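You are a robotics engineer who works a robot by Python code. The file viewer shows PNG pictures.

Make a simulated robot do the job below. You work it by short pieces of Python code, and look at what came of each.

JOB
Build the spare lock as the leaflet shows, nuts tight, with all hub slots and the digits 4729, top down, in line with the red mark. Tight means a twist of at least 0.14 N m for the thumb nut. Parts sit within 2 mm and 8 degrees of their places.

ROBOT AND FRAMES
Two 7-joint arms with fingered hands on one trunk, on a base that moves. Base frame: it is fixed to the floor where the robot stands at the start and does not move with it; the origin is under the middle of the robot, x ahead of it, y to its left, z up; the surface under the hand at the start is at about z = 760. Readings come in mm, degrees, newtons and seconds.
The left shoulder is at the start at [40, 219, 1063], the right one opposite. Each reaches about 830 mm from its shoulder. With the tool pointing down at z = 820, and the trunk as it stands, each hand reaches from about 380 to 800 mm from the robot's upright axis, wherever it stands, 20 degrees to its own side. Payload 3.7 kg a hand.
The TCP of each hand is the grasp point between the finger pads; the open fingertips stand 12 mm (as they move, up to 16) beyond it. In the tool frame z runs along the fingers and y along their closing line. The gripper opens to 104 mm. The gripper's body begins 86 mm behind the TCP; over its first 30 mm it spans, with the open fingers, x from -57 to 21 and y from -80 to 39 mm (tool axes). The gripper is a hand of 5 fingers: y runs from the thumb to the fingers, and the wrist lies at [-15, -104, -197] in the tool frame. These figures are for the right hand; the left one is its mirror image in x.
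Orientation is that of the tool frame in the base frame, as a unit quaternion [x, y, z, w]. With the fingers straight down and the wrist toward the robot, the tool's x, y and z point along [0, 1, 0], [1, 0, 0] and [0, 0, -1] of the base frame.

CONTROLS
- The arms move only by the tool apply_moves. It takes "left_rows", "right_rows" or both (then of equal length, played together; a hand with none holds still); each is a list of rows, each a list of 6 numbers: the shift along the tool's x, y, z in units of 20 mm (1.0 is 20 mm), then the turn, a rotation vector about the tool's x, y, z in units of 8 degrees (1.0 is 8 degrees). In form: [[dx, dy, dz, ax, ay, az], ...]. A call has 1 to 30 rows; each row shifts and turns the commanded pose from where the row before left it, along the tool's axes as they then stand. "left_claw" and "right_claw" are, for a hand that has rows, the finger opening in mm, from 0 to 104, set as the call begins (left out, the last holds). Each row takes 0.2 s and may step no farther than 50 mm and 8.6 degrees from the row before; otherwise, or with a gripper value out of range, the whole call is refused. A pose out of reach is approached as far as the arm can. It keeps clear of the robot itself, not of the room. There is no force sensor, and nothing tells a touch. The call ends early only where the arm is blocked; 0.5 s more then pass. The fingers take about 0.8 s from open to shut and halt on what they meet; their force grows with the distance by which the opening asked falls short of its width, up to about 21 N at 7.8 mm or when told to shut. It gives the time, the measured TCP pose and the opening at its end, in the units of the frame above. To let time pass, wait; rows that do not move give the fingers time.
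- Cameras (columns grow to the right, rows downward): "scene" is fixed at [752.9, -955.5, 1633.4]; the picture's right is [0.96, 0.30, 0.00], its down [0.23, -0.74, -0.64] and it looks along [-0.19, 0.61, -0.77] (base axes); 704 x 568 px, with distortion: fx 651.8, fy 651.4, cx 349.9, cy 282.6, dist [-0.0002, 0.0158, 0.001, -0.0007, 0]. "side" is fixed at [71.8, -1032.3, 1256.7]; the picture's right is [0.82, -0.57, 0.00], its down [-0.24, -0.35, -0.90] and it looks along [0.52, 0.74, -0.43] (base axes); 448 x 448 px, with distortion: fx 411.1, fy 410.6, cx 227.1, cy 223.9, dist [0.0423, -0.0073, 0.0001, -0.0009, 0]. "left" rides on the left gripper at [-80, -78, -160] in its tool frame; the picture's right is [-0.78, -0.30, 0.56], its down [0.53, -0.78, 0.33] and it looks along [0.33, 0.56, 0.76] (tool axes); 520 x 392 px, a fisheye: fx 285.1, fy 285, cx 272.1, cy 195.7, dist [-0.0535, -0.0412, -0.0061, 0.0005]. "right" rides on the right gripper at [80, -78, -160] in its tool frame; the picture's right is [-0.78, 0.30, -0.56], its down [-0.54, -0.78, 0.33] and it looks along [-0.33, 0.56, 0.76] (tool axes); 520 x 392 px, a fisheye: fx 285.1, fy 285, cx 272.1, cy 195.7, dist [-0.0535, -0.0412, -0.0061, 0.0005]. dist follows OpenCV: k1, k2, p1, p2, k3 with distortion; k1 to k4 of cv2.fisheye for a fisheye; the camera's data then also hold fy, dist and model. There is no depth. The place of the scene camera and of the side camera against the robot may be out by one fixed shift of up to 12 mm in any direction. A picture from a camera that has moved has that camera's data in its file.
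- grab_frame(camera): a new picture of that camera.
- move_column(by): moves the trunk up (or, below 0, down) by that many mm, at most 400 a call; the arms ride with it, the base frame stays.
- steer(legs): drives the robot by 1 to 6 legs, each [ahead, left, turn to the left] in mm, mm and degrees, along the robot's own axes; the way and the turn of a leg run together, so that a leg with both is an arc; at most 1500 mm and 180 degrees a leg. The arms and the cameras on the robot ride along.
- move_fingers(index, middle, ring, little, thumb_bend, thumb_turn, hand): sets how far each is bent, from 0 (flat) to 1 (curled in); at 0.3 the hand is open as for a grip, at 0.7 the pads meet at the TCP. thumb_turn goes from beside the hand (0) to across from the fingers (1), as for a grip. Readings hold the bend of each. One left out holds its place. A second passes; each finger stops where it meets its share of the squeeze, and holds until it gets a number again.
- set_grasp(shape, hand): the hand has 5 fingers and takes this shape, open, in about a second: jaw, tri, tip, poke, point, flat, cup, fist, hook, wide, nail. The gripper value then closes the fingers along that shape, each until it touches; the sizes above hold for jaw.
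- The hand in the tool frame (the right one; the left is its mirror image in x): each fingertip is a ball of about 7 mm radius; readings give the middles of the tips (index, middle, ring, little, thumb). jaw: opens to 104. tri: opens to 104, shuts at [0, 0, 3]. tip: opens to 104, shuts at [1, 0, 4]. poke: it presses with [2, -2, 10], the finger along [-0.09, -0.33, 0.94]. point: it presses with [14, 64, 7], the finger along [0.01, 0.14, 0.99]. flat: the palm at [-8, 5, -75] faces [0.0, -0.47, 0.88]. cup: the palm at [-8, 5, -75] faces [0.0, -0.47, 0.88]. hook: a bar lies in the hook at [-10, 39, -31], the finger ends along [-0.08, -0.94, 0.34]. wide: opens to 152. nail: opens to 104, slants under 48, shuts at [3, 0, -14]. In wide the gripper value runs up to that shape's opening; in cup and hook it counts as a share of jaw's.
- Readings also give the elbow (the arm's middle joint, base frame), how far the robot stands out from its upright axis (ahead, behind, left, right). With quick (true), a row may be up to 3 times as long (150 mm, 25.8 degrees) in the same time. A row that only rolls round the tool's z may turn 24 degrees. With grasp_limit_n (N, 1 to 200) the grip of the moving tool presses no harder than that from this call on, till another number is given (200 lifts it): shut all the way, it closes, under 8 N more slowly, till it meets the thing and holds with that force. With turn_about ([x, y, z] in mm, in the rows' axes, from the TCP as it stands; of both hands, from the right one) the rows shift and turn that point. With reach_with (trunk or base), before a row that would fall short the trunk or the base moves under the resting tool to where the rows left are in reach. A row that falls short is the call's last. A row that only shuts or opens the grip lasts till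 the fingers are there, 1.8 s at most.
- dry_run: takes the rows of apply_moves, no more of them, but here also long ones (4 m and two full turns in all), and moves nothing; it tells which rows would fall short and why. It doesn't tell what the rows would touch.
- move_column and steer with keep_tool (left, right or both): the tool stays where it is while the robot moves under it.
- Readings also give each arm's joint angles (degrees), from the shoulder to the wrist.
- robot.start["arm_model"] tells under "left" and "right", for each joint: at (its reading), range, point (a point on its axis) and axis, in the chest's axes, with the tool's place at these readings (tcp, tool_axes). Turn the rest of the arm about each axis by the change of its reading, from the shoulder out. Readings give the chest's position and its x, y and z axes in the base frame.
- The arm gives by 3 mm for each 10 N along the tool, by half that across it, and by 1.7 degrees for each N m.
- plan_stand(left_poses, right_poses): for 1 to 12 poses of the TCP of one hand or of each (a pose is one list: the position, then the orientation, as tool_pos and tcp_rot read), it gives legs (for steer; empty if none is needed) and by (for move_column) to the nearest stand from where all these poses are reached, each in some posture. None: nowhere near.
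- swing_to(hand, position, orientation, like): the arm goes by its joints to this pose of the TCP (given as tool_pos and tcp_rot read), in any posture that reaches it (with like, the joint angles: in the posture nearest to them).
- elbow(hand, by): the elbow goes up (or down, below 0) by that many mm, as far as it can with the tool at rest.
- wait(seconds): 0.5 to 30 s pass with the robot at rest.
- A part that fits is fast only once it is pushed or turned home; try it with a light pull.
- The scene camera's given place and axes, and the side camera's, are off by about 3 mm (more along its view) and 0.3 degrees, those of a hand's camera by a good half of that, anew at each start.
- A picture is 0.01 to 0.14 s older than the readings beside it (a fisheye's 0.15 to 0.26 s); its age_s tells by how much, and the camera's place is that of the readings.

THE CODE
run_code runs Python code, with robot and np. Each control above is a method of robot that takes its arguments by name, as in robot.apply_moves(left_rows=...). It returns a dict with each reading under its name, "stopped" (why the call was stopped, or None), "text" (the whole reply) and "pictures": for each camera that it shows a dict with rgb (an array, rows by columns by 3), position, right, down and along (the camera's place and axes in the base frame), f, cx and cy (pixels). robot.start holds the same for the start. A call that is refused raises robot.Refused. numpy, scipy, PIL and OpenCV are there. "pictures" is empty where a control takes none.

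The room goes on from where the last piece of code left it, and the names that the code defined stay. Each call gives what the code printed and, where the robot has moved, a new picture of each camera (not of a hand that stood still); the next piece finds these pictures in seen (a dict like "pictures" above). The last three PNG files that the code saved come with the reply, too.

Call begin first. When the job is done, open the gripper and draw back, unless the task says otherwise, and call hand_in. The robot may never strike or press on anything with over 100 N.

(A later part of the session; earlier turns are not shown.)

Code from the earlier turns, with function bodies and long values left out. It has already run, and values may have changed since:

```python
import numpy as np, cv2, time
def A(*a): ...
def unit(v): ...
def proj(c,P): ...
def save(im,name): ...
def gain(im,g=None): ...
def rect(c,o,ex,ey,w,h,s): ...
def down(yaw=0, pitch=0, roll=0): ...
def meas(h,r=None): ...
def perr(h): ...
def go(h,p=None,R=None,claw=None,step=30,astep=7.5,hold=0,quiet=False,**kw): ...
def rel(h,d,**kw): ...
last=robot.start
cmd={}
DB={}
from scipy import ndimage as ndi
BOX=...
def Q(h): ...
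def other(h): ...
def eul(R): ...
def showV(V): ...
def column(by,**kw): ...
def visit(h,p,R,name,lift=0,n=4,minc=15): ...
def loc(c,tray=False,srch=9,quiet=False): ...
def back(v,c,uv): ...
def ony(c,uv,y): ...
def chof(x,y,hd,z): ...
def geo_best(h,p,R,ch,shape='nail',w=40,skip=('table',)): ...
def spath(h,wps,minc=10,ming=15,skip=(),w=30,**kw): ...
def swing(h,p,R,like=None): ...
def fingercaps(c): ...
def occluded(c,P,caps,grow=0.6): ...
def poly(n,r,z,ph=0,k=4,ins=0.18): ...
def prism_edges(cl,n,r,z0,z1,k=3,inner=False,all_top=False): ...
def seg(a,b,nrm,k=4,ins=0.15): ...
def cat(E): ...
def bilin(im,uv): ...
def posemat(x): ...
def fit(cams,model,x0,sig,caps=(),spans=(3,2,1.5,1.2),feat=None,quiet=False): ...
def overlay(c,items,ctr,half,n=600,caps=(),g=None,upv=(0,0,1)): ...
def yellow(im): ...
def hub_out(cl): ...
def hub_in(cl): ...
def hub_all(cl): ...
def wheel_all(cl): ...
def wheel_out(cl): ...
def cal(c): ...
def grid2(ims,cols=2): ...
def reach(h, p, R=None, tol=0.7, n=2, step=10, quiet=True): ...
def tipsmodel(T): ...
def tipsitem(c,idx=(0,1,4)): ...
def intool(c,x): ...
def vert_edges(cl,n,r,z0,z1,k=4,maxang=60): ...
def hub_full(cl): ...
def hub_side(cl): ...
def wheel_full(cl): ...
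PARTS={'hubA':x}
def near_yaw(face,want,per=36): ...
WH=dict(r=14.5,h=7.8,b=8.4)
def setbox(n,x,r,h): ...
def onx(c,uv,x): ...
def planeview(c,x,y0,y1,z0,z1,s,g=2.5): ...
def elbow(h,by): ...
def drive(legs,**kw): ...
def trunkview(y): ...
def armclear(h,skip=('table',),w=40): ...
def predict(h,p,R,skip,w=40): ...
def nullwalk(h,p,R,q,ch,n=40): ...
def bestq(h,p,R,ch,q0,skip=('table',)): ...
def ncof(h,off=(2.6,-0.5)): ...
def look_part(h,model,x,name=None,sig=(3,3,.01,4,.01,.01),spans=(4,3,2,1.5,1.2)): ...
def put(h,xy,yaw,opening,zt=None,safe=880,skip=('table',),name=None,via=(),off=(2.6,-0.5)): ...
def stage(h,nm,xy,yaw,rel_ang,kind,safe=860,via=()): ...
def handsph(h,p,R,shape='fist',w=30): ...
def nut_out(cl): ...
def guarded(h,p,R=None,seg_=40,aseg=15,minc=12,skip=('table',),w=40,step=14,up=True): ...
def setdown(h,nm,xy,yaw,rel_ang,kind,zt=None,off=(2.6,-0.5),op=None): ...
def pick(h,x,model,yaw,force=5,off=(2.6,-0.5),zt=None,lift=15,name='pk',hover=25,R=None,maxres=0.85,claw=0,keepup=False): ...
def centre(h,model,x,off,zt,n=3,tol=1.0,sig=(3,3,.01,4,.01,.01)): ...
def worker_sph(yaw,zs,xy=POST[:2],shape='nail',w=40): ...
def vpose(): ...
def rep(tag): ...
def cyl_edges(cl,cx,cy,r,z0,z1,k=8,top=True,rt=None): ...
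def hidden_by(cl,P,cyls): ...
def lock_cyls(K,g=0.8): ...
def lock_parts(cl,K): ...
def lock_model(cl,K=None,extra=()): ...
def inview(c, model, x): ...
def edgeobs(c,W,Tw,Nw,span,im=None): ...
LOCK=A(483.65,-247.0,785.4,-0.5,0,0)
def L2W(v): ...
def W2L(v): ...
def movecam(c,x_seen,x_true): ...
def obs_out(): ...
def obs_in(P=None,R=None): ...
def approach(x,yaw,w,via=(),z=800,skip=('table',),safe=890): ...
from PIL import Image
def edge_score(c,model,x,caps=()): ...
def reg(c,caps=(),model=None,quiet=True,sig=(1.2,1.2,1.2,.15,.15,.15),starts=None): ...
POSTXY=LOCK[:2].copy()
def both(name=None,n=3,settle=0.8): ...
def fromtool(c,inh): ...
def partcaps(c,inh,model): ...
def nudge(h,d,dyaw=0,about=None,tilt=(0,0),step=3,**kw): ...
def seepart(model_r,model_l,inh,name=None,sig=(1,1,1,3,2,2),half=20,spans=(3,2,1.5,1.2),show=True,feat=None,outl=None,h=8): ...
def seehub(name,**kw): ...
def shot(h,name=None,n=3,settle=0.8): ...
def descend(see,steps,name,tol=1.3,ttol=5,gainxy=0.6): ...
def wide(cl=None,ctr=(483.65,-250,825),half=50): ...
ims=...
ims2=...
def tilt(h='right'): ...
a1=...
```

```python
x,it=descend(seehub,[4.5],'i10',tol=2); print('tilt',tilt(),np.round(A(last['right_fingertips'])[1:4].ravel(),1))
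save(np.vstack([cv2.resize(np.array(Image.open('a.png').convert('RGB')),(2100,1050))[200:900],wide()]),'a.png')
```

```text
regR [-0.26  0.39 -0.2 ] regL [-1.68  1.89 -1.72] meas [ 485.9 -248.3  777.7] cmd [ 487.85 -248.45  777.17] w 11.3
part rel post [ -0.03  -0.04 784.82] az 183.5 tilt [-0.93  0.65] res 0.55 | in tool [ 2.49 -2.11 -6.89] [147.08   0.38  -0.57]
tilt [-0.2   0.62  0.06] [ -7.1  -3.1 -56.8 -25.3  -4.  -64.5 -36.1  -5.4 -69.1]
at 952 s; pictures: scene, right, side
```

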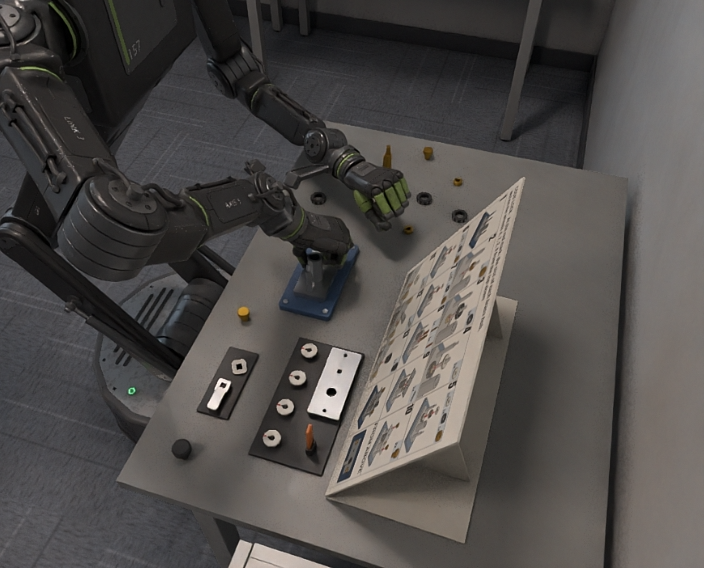

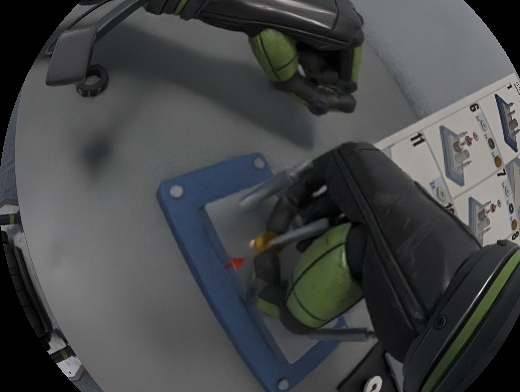

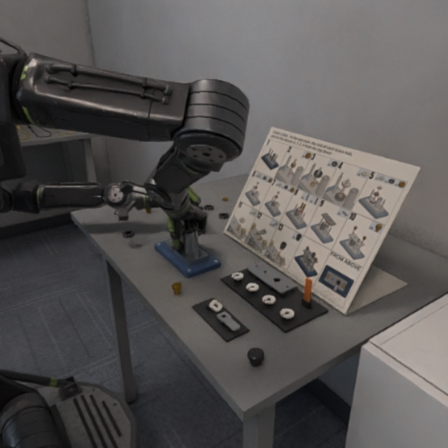

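View /workdir/runs/start0/a.png

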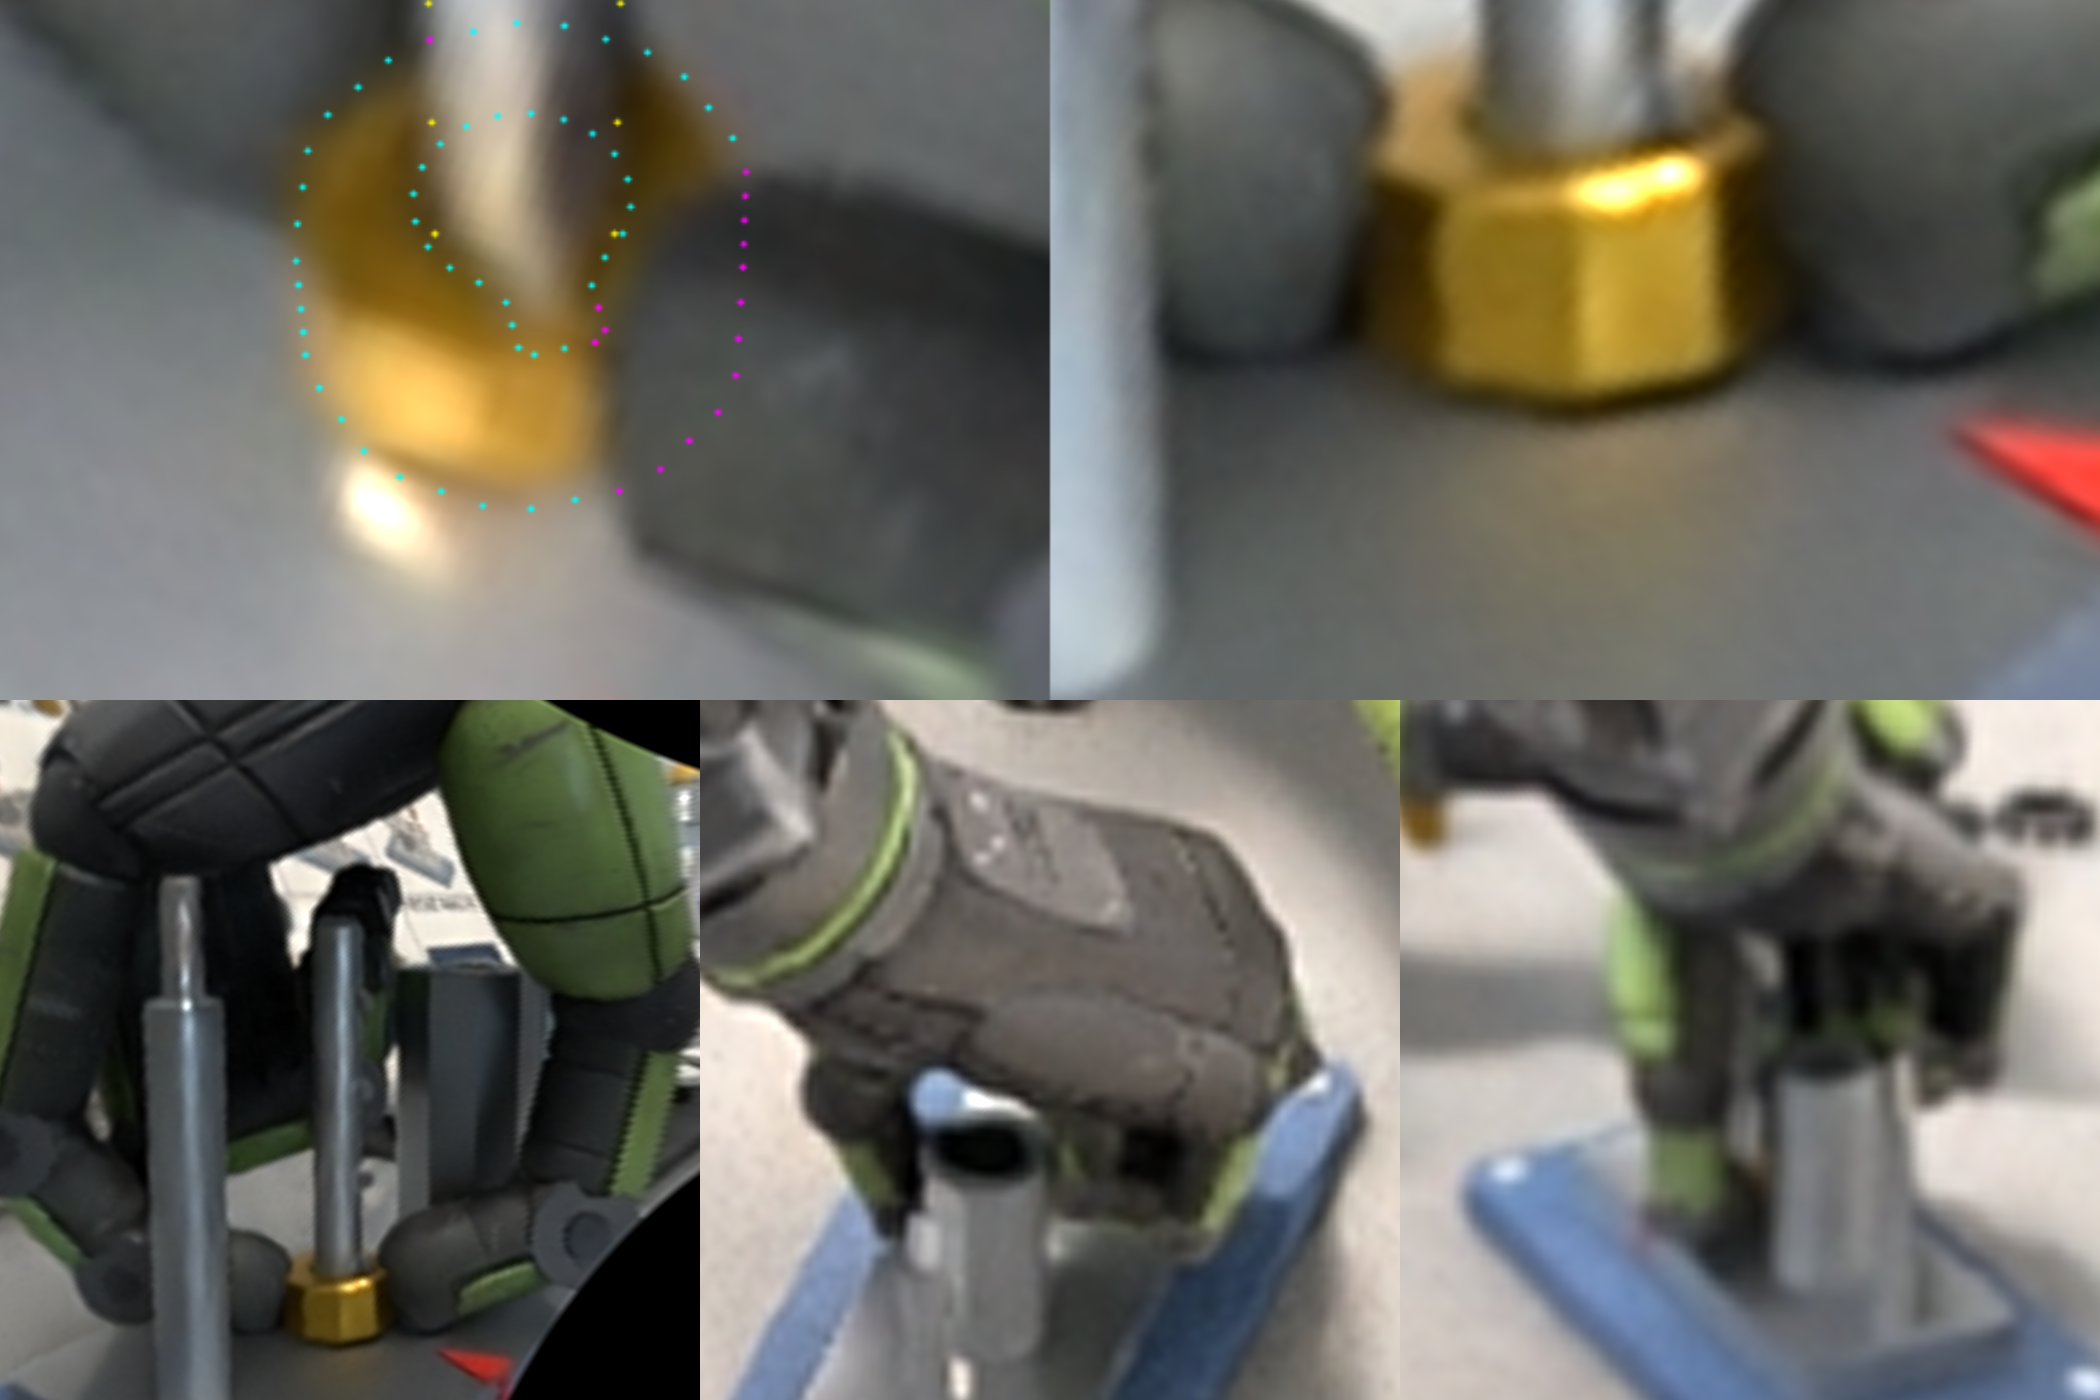

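```python
go('right',claw=21,hold=3)
rel('right',[0,0,20],step=4,quiet=True); rel('right',[0,0,55],step=8)
cr,cl=both('j0',n=5); cr=reg(cr,caps=fingercaps(cr)); cl=reg(cl)
postcap=[(A(*POSTXY,794),A(*POSTXY,842),3.2)]
xh=fit([cr,cl],lambda c_:(hub_all if c_[2]>100 else hub_side)(c_),A(*POSTXY,785.4,181,0,0),(.6,.6,.3,6,.01,.01),caps=fingercaps(cr)+postcap)
save(np.hstack([overlay(cl,[(hub_side,xh)],xh[:3]+A(0,0,4),16,600,postcap),overlay(cr,[(hub_all,xh)],xh[:3]+A(0,0,4),20,600,postcap),overlay(cl,[],xh[:3]+A(0,0,4),16,600)]),'a.png')
```

```text
right at [ 485.9 -247.2  777.9] err [-1.95  1.25  0.73] [-0.1   0.56  0.11] w 20.7 t 954.3
right at [ 486.  -248.1  853.7] err [-1.85  0.35  1.53] [ 0.    0.51 -0.05] w 22.0 t 957.6
fit [ 483.81 -246.84  784.84  181.3     0.      0.  ] sd [0.13 0.09 0.11 1.01 0.01 0.01] res 0.48 n [51, 43]
at 959 s; pictures: scene, right, side, a.png
```

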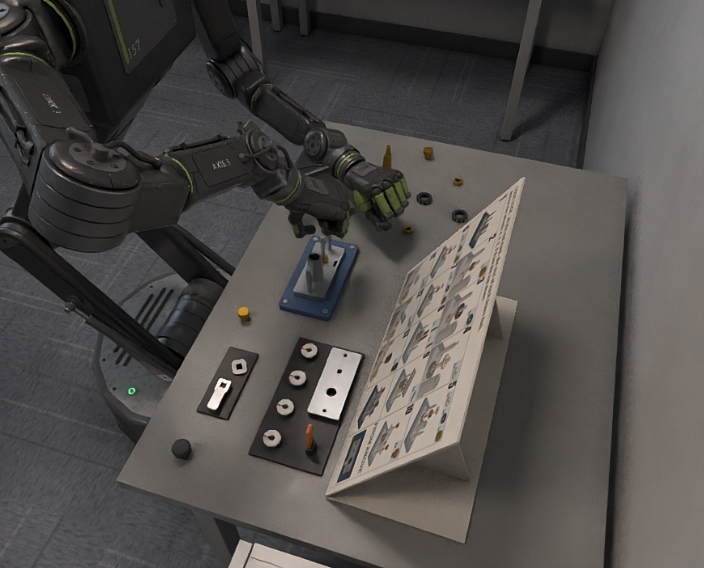

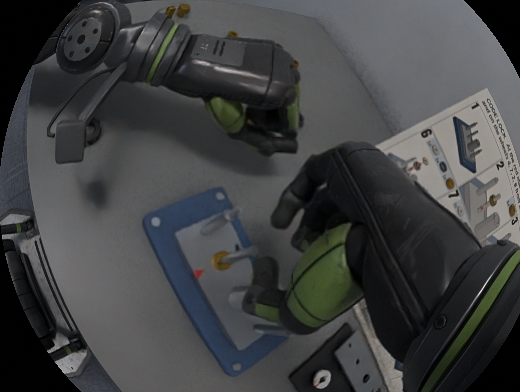

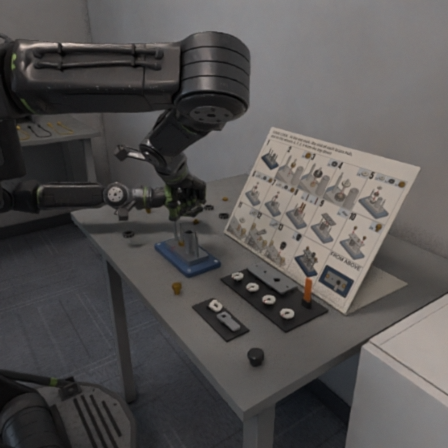

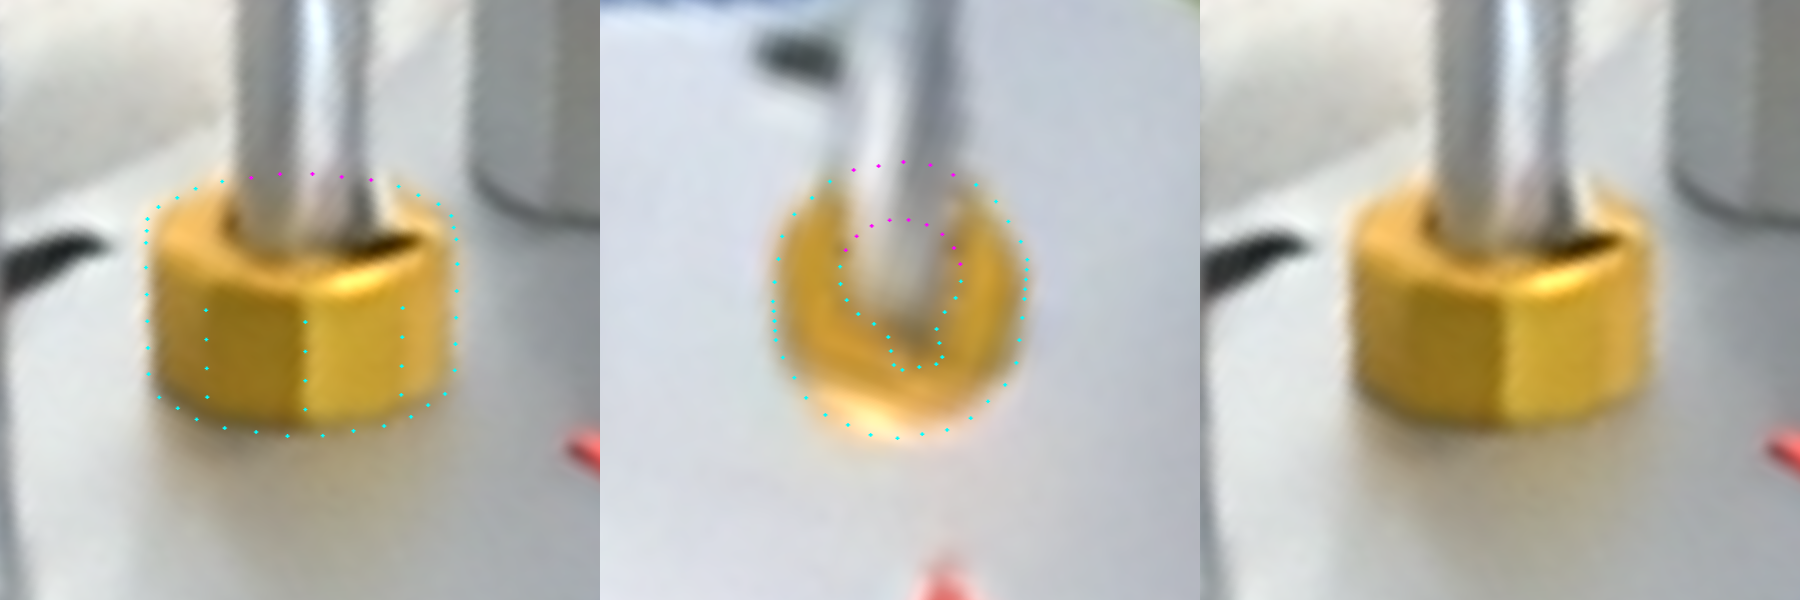

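```python
rel('right',[0,0,35],quiet=True)
obs_out()
x=PARTS['whA'].copy(); 
approach(x,37.5,40,z=800,safe=890)
print(Q('right'))
c,x=look_part('right',wheel_all,x,'wA0',sig=(4,4,.01,5,.01,.01))
save(np.hstack([overlay(c,[(wheel_all,x)],x[:3]+A(0,0,4),25,700,fingercaps(c)),overlay(c,[],x[:3]+A(0,0,4),25,700)]),'a.png')
```

```text
clear 39 whA, gap 165; every row is in reach
right at [413.8 -80.6 800. ] err [-1.43 -1.23 -0.  ] [-0.31  0.41 -0.32] w 40.6 t 968.2
[  74.9   12.1 -115.7  115.5   24.   -65.8   88.4]
fit [ 416.1   -79.57  760.   -143.41    0.     -0.  ] sd [0.1  0.09 0.01 1.5  0.01 0.01] res 0.57 n [77]
at 969 s; pictures: scene, right, left, side, a.png
```

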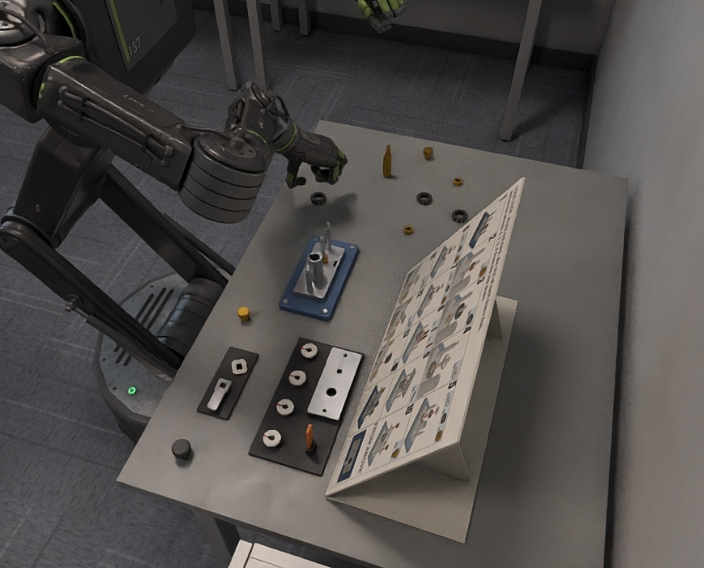

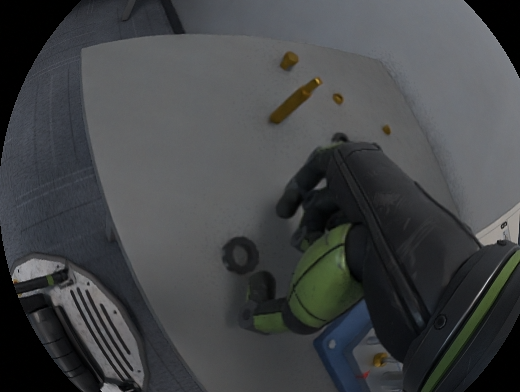

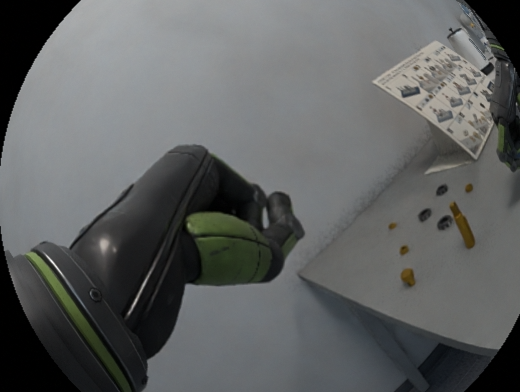

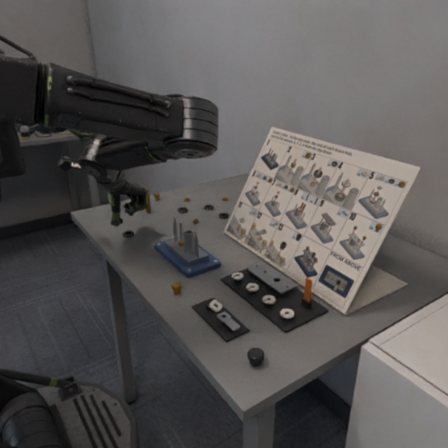

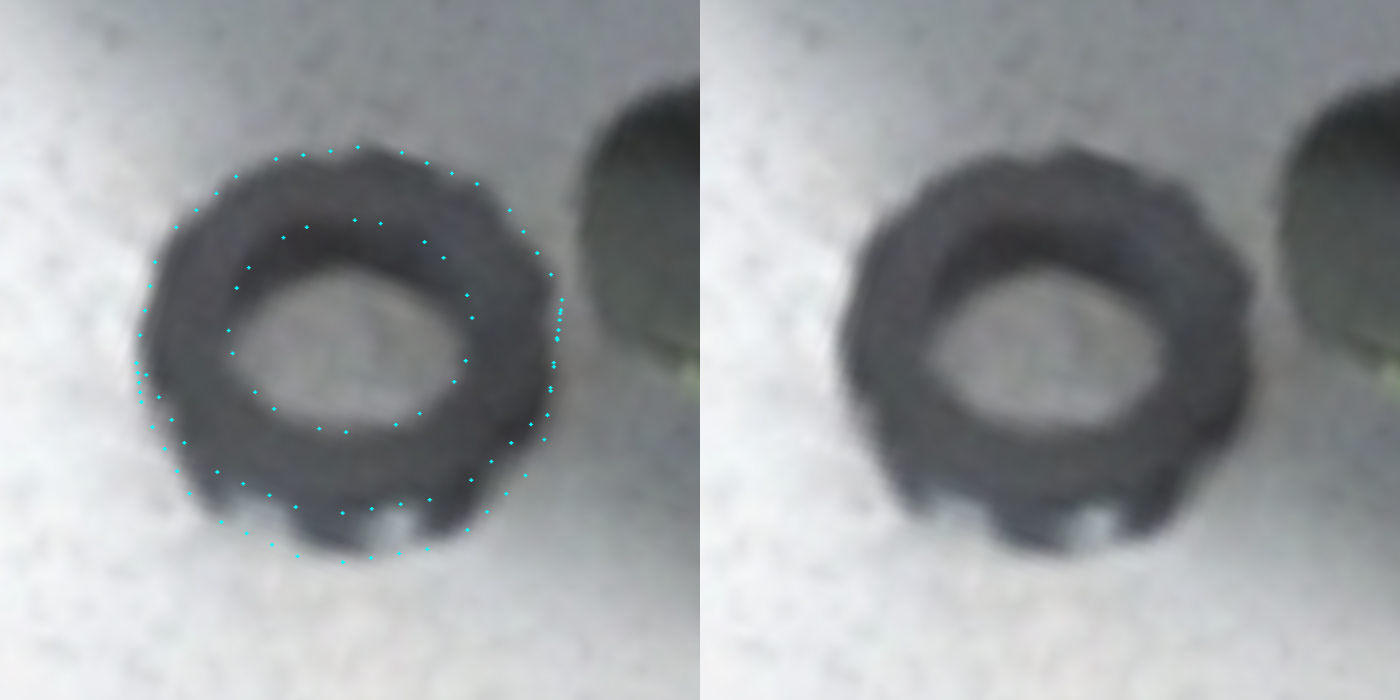

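```python
x=pick('right',x,wheel_all,37.0,name='wA')
BOX.pop('whA',None)
```

```text
fit [ 416.67  -80.27  760.   -140.53   -0.     -0.  ] sd [0.08 0.07 0.01 1.26 0.01 0.01] res 0.46 n [76]
fit [ 416.34  -80.04  760.   -140.79   -0.     -0.  ] sd [0.08 0.07 0.01 1.23 0.01 0.01] res 0.43 n [71]
fit [ 415.95  -79.97  760.   -141.91   -0.     -0.  ] sd [0.08 0.07 0.01 1.45 0.01 0.01] res 0.56 n [71]
fit [ 414.86  -80.    760.   -142.6    -0.     -0.  ] sd [0.09 0.07 0.01 1.36 0.01 0.01] res 0.59 n [74]
last miss (tool) [ 0.46 -1.25  0.  ] yaw 37.0 part -142.5987193610886
right at [419.3 -80.9 753.1] err [0.27 0.65 1.28] [-0.21  0.36 -0.23] w 23.8 t 978.4
width 22.9 [  2.4  19.5 -13.2   0.9 -19.8 -14.7]
at 982 s; pictures: scene, right, side, a.png
```

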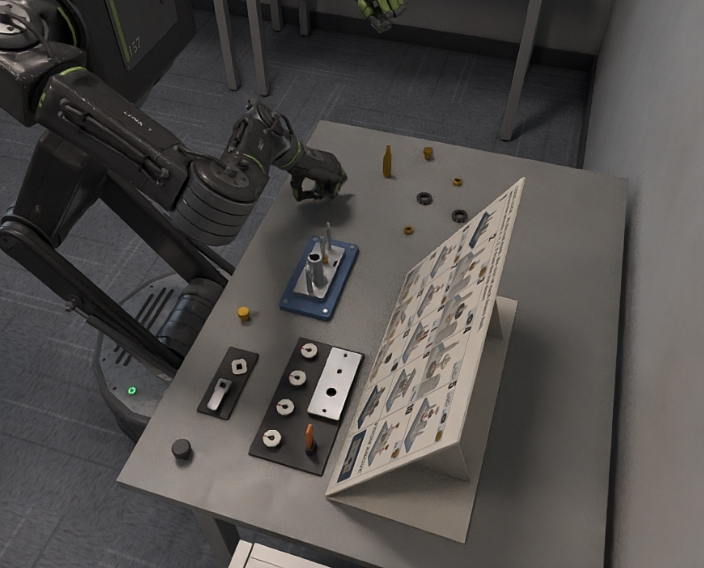

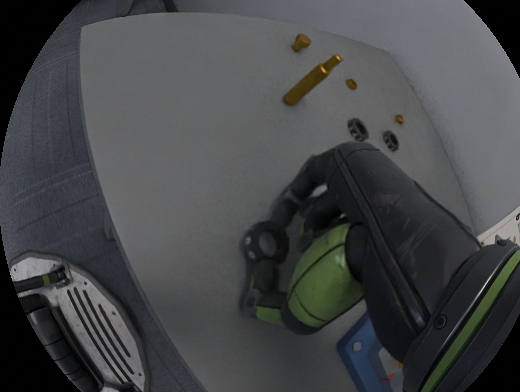

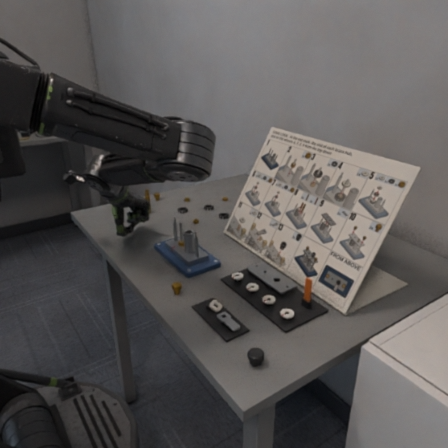

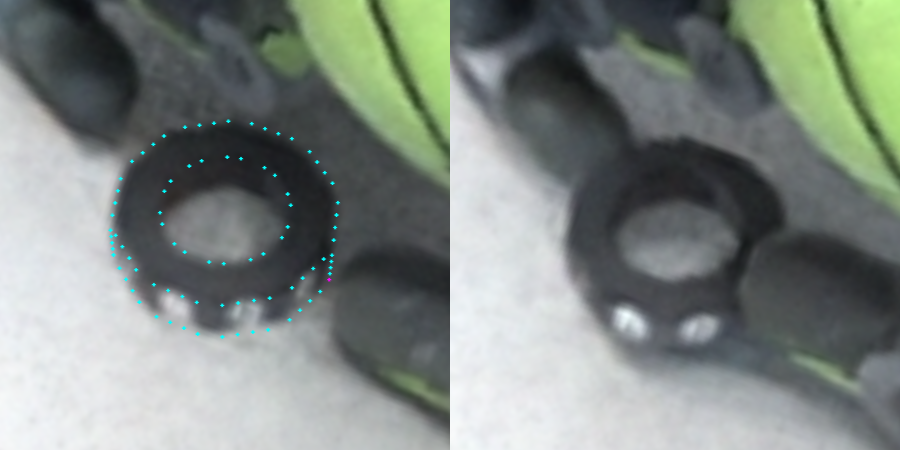

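```python
def wheel_side(cl): return wheel_out(cl)+vert_edges(cl,10,WH['r'],0,WH['h'])
def topost(yaw,off,z,w):
    R=down(yaw); p=A(*POSTXY,z)-R@A(off)
    spath('right',[(A(*cmd['right'][0][:2],max(885,cmd['right'][0][2])),None),(A(*p[:2],885),R)],step=20,w=w,skip=('table',))
    reach('right',p,n=1)
topost(36.5,(2.6,-1.8,-7.3),856,24)
obs_in()
inh=(A(2.6,-1.8,-7.3),A(143.5,0,0))
def seewh(name,**kw): return seepart(wheel_all,wheel_side,inh,name,half=25,**kw)
x,it=seewh('w0',sig=(1.5,1.5,1.5,4,3,3),spans=(4,3,2,1.5,1.2))
```

```text
clear 47 lock, gap 171; every row is in reach
right at [ 487.6 -249.9  885.6] err [ 0.96 -1.88  0.6 ] [-0.15  0.46 -0.09] w 22.9 t 985.0
regR [-0.15 -0.27 -0.77] regL [-1.54  1.58 -1.19] meas [ 486.8 -248.5  847.2] cmd [ 488.04 -246.34  847.97] w 22.3
part rel post [ -0.3    0.68 853.5 ] az 189.9 tilt [ 1.35 -1.95] res 0.56 | in tool [ 3.71 -1.74 -5.26] [153.49  -2.62  -0.23]
at 994 s; pictures: scene, right, left, side, a.png
```

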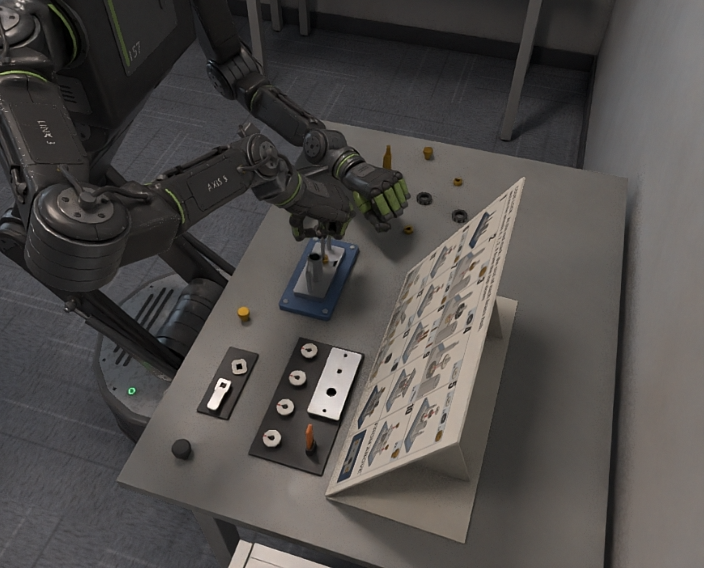

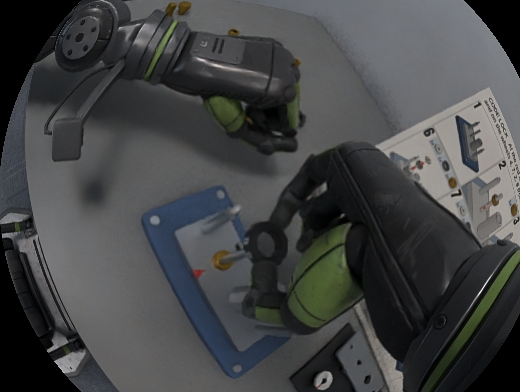

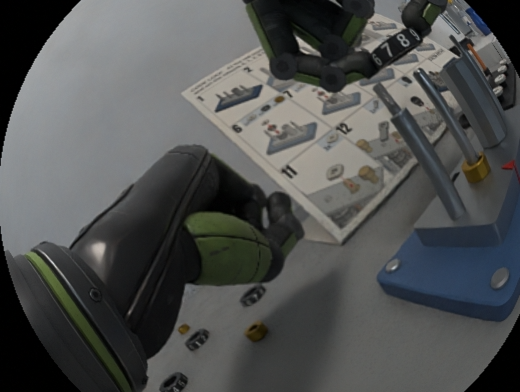

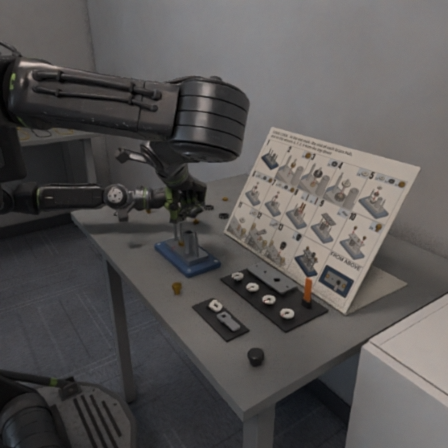

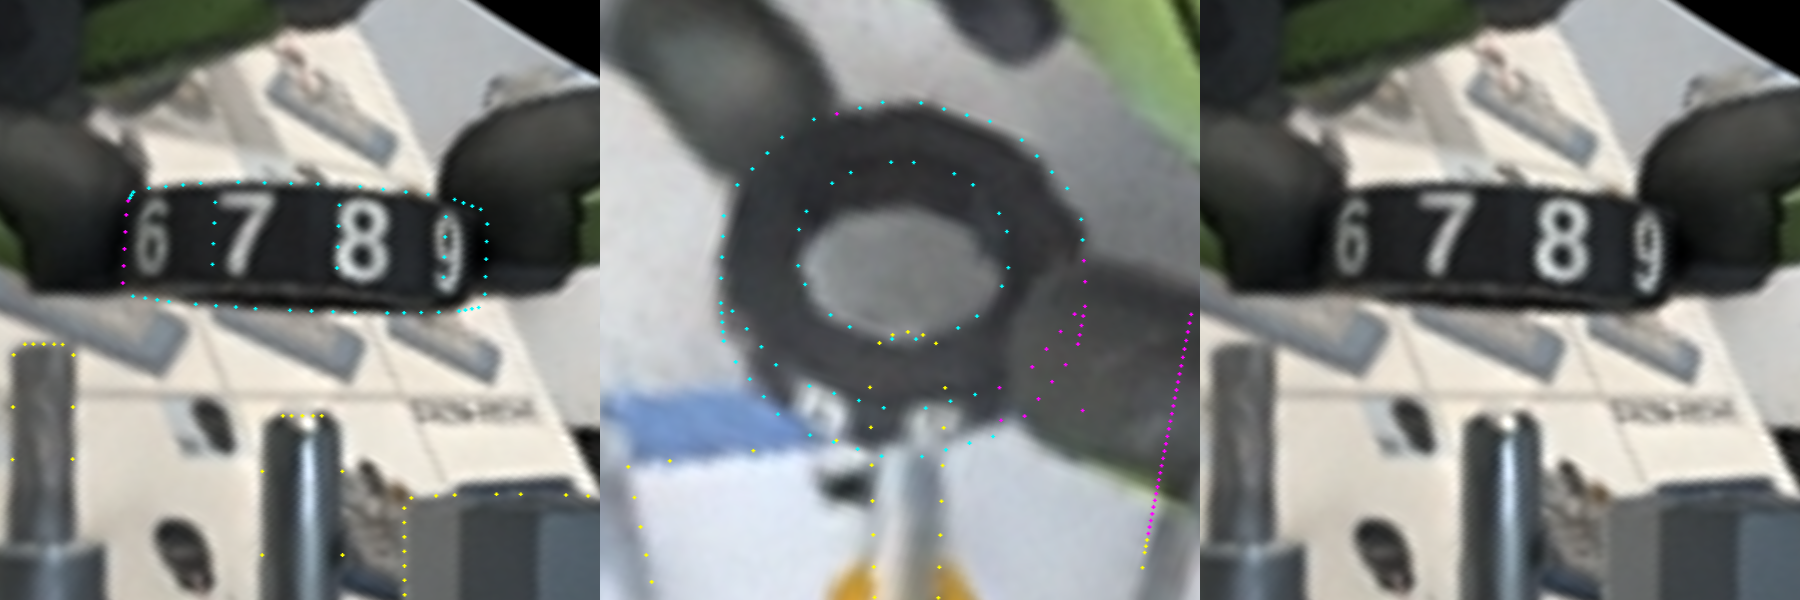

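```python
src=open('lib3.py').read(); i=src.index('def fit('); j=src.index('def overlay(')
s=src[i:j].replace("feat=None,quiet=False):","feat=None,quiet=False,extra=None):").replace("return np.concatenate(r+[(y-x0)/sig])","return np.concatenate(r+([extra(y)] if extra else [])+[(y-x0)/sig])")
exec(s)
def facepatch(c,x,k,s=20,w=9.0,h=7.4):
    p,R=posemat(x); a=np.radians(36*k); n=R@A(np.cos(a),np.sin(a),0); t=R@A(-np.sin(a),np.cos(a),0); up=R[:,2]
    o=p+n*WH['r']+up*WH['h']/2
    return rect(c,o-t*w/2+up*h/2,t,-up,w,h,s),o,t,up,n
def digitpts(c,x,maxang=62,caps=()):
    out=[]; ims=[]
    for k in range(-5,5):
        im,o,t,up,n=facepatch(c,x,k); d=c['position']-o; ang=np.degrees(np.arccos(n[:2]@unit(d[:2])))
        if ang>maxang or occluded(c,np.array([o-2*t+.5*n,o+2*t+.5*n]),caps,grow=0).any(): continue
        g=im.astype(np.float32).mean(-1); H,W=g.shape; inner=g[12:-12,20:-20]; lo=np.percentile(inner,15); hi=np.percentile(inner,96)
        if hi-lo<15: continue
        lab,nl=ndi.label(g>lo+0.45*(hi-lo)); m=np.zeros_like(g,bool)
        for q in range(1,nl+1):
            yy,xx=np.nonzero(lab==q)
            if len(yy)>150 and yy.min()>0 and yy.max()<H-1 and xx.min()>0 and xx.max()<W-1: m|=lab==q
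        if m.sum()<500: continue
        yy,xx=np.nonzero(m); u=((xx.min()+xx.max())/2+.5)/20-4.5; v=3.7-((yy.min()+yy.max())/2+.5)/20
        if (yy.max()-yy.min())/20<4.5: continue
        out.append((k,proj(c,(o+t*u+up*v)[None])[0],u,v,ang)); ims.append(gain(im))
    return out,ims
def wheelfit(cr,cl,x0,sig,caps,capsl=(),vb=0.0):
    m=lambda c_:(wheel_all if c_[2]>100 else wheel_out)(c_)
    x=fit([cr,cl],m,x0,A(sig)*A(1,1,1,.1,1,1),caps=list(caps),spans=(4,3,2),quiet=True)
    for it in range(2):
        D,ims=digitpts(cl,x,caps=capsl)
        def ex(y):
            p,R=posemat(y); r=[]
            for k,uv,u,v,ang in D:
                a=np.radians(36*k); r.append((proj(cl,(p+R@A(np.cos(a)*WH['r'],np.sin(a)*WH['r'],WH['h']/2+vb))[None])[0]-uv)/0.15)
            return np.concatenate(r) if r else np.zeros(0)
        x=fit([cr,cl],m,x,sig,caps=list(caps),spans=(1.5,1.2),quiet=True,extra=ex)
    D,ims=digitpts(cl,x,caps=capsl); print('digits',[(k,round(u,2),round(v,2)) for k,uv,u,v,ang in D])
    return x
def Lstud(): return [(L2W(A(0,30,1)),L2W(A(0,30,50)),4.4),(L2W(A(0,30,50)),L2W(A(0,30,62)),2.2)]
def seewh(name,sig=(1,1,1,4,2,2),shots=None,half=25):
    cr,cl=shots or both(name)
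    cr=reg(cr,caps=fingercaps(cr)+partcaps(cr,inh,wheel_all)); rx=reg.x-LOCK; caps=fingercaps(cr)
    cl=reg(cl,caps=caps+partcaps(cr,inh,wheel_all)); lx=reg.x-LOCK
    x0=fromtool(cr,inh); cr=dict(cr); cr['caps']=[(A(*POSTXY,x0[2]+7),A(*POSTXY,841),3.2)] if x0[2]<836 else []; cl=dict(cl); cl['caps']=Lstud()+cr['caps']
    x=wheelfit(cr,cl,x0,sig,caps,Lstud()); it=intool(cr,x)
    print('regR',rx[:3],'regL',lx[:3],'meas',meas('right')[0],'cmd',cmd['right'][0],'w',last['right_width']); print('part rel post',x[:3]-A(*POSTXY,0),'az %.1f tilt'%x[3],x[4:],'res %.2f'%fit.res,'| in tool',it[0],it[1])
    save(np.hstack([overlay(cl,[(wheel_side,x),(lock_model,LOCK,(255,255,0))],x[:3],half,600,caps),overlay(cr,[(wheel_all,x),(lock_model,LOCK,(255,255,0))],x[:3],half,600,caps),overlay(cl,[],x[:3],half,600)]),'a.png')
    seepart.c=(cr,cl); return x,it
print(L2W(A(0,30,1)))
inh=(A(3.0,-1.8,-6.3),A(143.5,0,0))
x,it=seewh('w0',shots=(cal(DB['w0r']),cal(DB['w0l'])))
```

```text
[ 483.91 -217.    786.4 ]
digits [(-3, np.float64(0.05), np.float64(0.0)), (-2, np.float64(0.1), np.float64(0.08)), (-1, np.float64(-0.05), np.float64(0.0)), (0, np.float64(-0.38), np.float64(-0.1))]
regR [-0.16 -0.28 -0.76] regL [-1.54  1.57 -1.2 ] meas [ 486.8 -248.5  847.2] cmd [ 488.04 -246.34  847.97] w 22.3
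part rel post [  0.05   0.82 853.49] az 181.7 tilt [ 1.74 -2.42] res 0.62 | in tool [ 3.6  -1.39 -5.26] [145.28  -3.23  -0.19]
at 994 s; pictures: a.png
```

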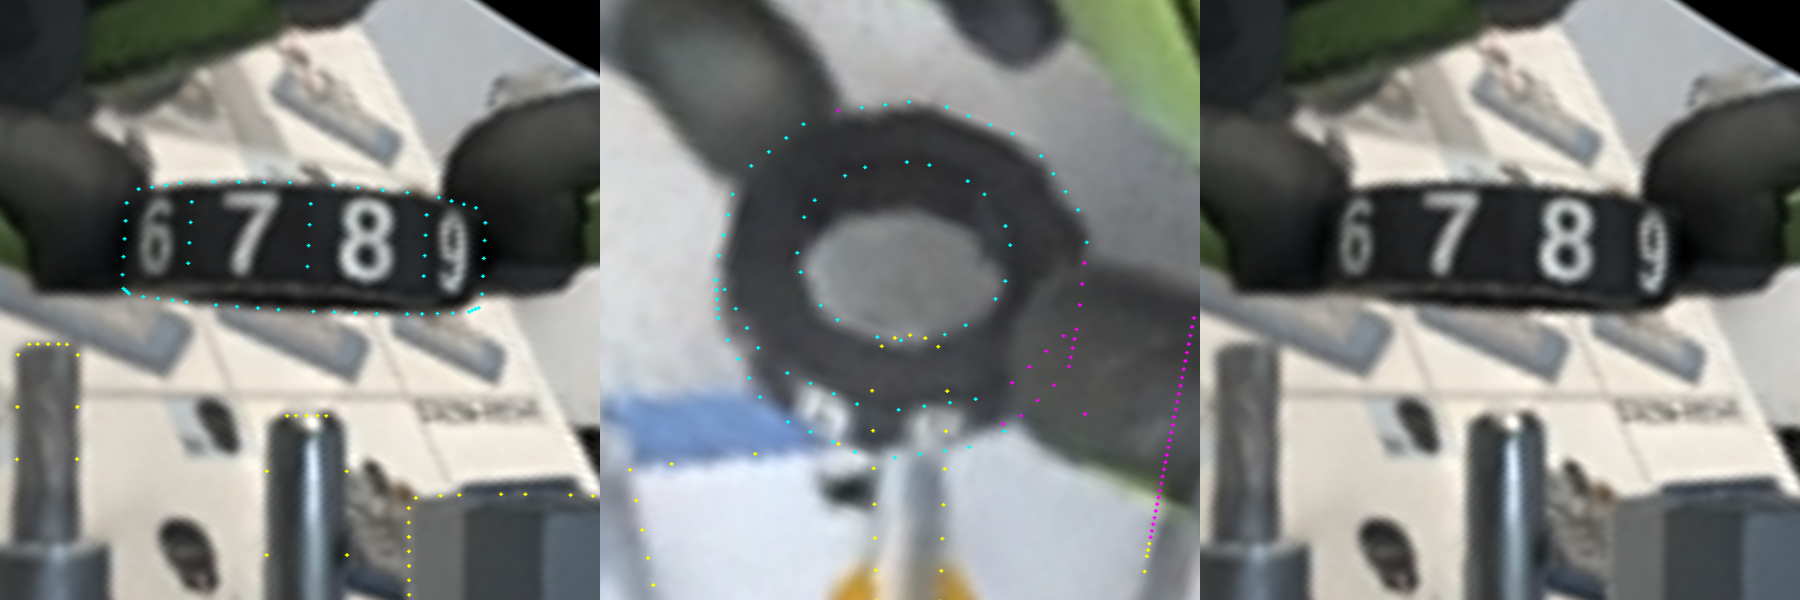

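```python
inh=(A(3.3,-1.6,-5.5),A(145,-3,0))
nudge('right',[0,-0.5,-3],-0.7,about=inh[0],tilt=(-1.5,2.1))
nudge('right',[0,0,-20],step=4)
x,it=seewh('w1'); a1=np.array(Image.open('a.png').convert('RGB'))
d=POSTXY-x[:2]
nudge('right',[*(0.7*d),-22],step=4)
x,it=seewh('w2'); save(np.vstack([a1,np.array(Image.open('a.png').convert('RGB'))]),'a.png'); print(tilt(),np.round(A(last['right_fingertips'])[1:4].ravel(),1))
```

```text
reg left [-1.58  1.74 -1.13  0.16  0.1  -0.11] res 0.68 score 0.651
digits [(-2, np.float64(0.15), np.float64(0.0)), (-1, np.float64(-0.05), np.float64(0.03)), (0, np.float64(-0.52), np.float64(0.05))]
regR [ 0.15 -0.29 -0.36] regL [-1.58  1.74 -1.13] meas [ 487.6 -248.4  825.4] cmd [ 487.82 -247.02  824.9 ] w 22.3
part rel post [ -0.12   2.16 831.01] az 180.3 tilt [1.32 0.01] res 0.72 | in tool [ 4.03 -1.57 -5.77] [144.86  -3.58   1.03]
digits [(-1, np.float64(0.12), np.float64(-0.12)), (0, np.float64(-0.42), np.float64(0.15))]
regR [ 0.69  0.19 -0.43] regL [-1.84  1.9  -1.04] meas [ 487.5 -247.9  804. ] cmd [ 487.9  -248.54  802.9 ] w 22.6
part rel post [  0.39   1.66 809.47] az 176.6 tilt [1.18 0.14] res 0.75 | in tool [ 3.79 -1.24 -5.68] [141.13  -3.51   0.92]
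[ 0.03  0.32 -0.32] [ -8.1  -3.2 -57.9 -24.6  -4.6 -63.5 -36.9  -5.8 -69.7]
at 1001 s; pictures: scene, right, side, a.png
```

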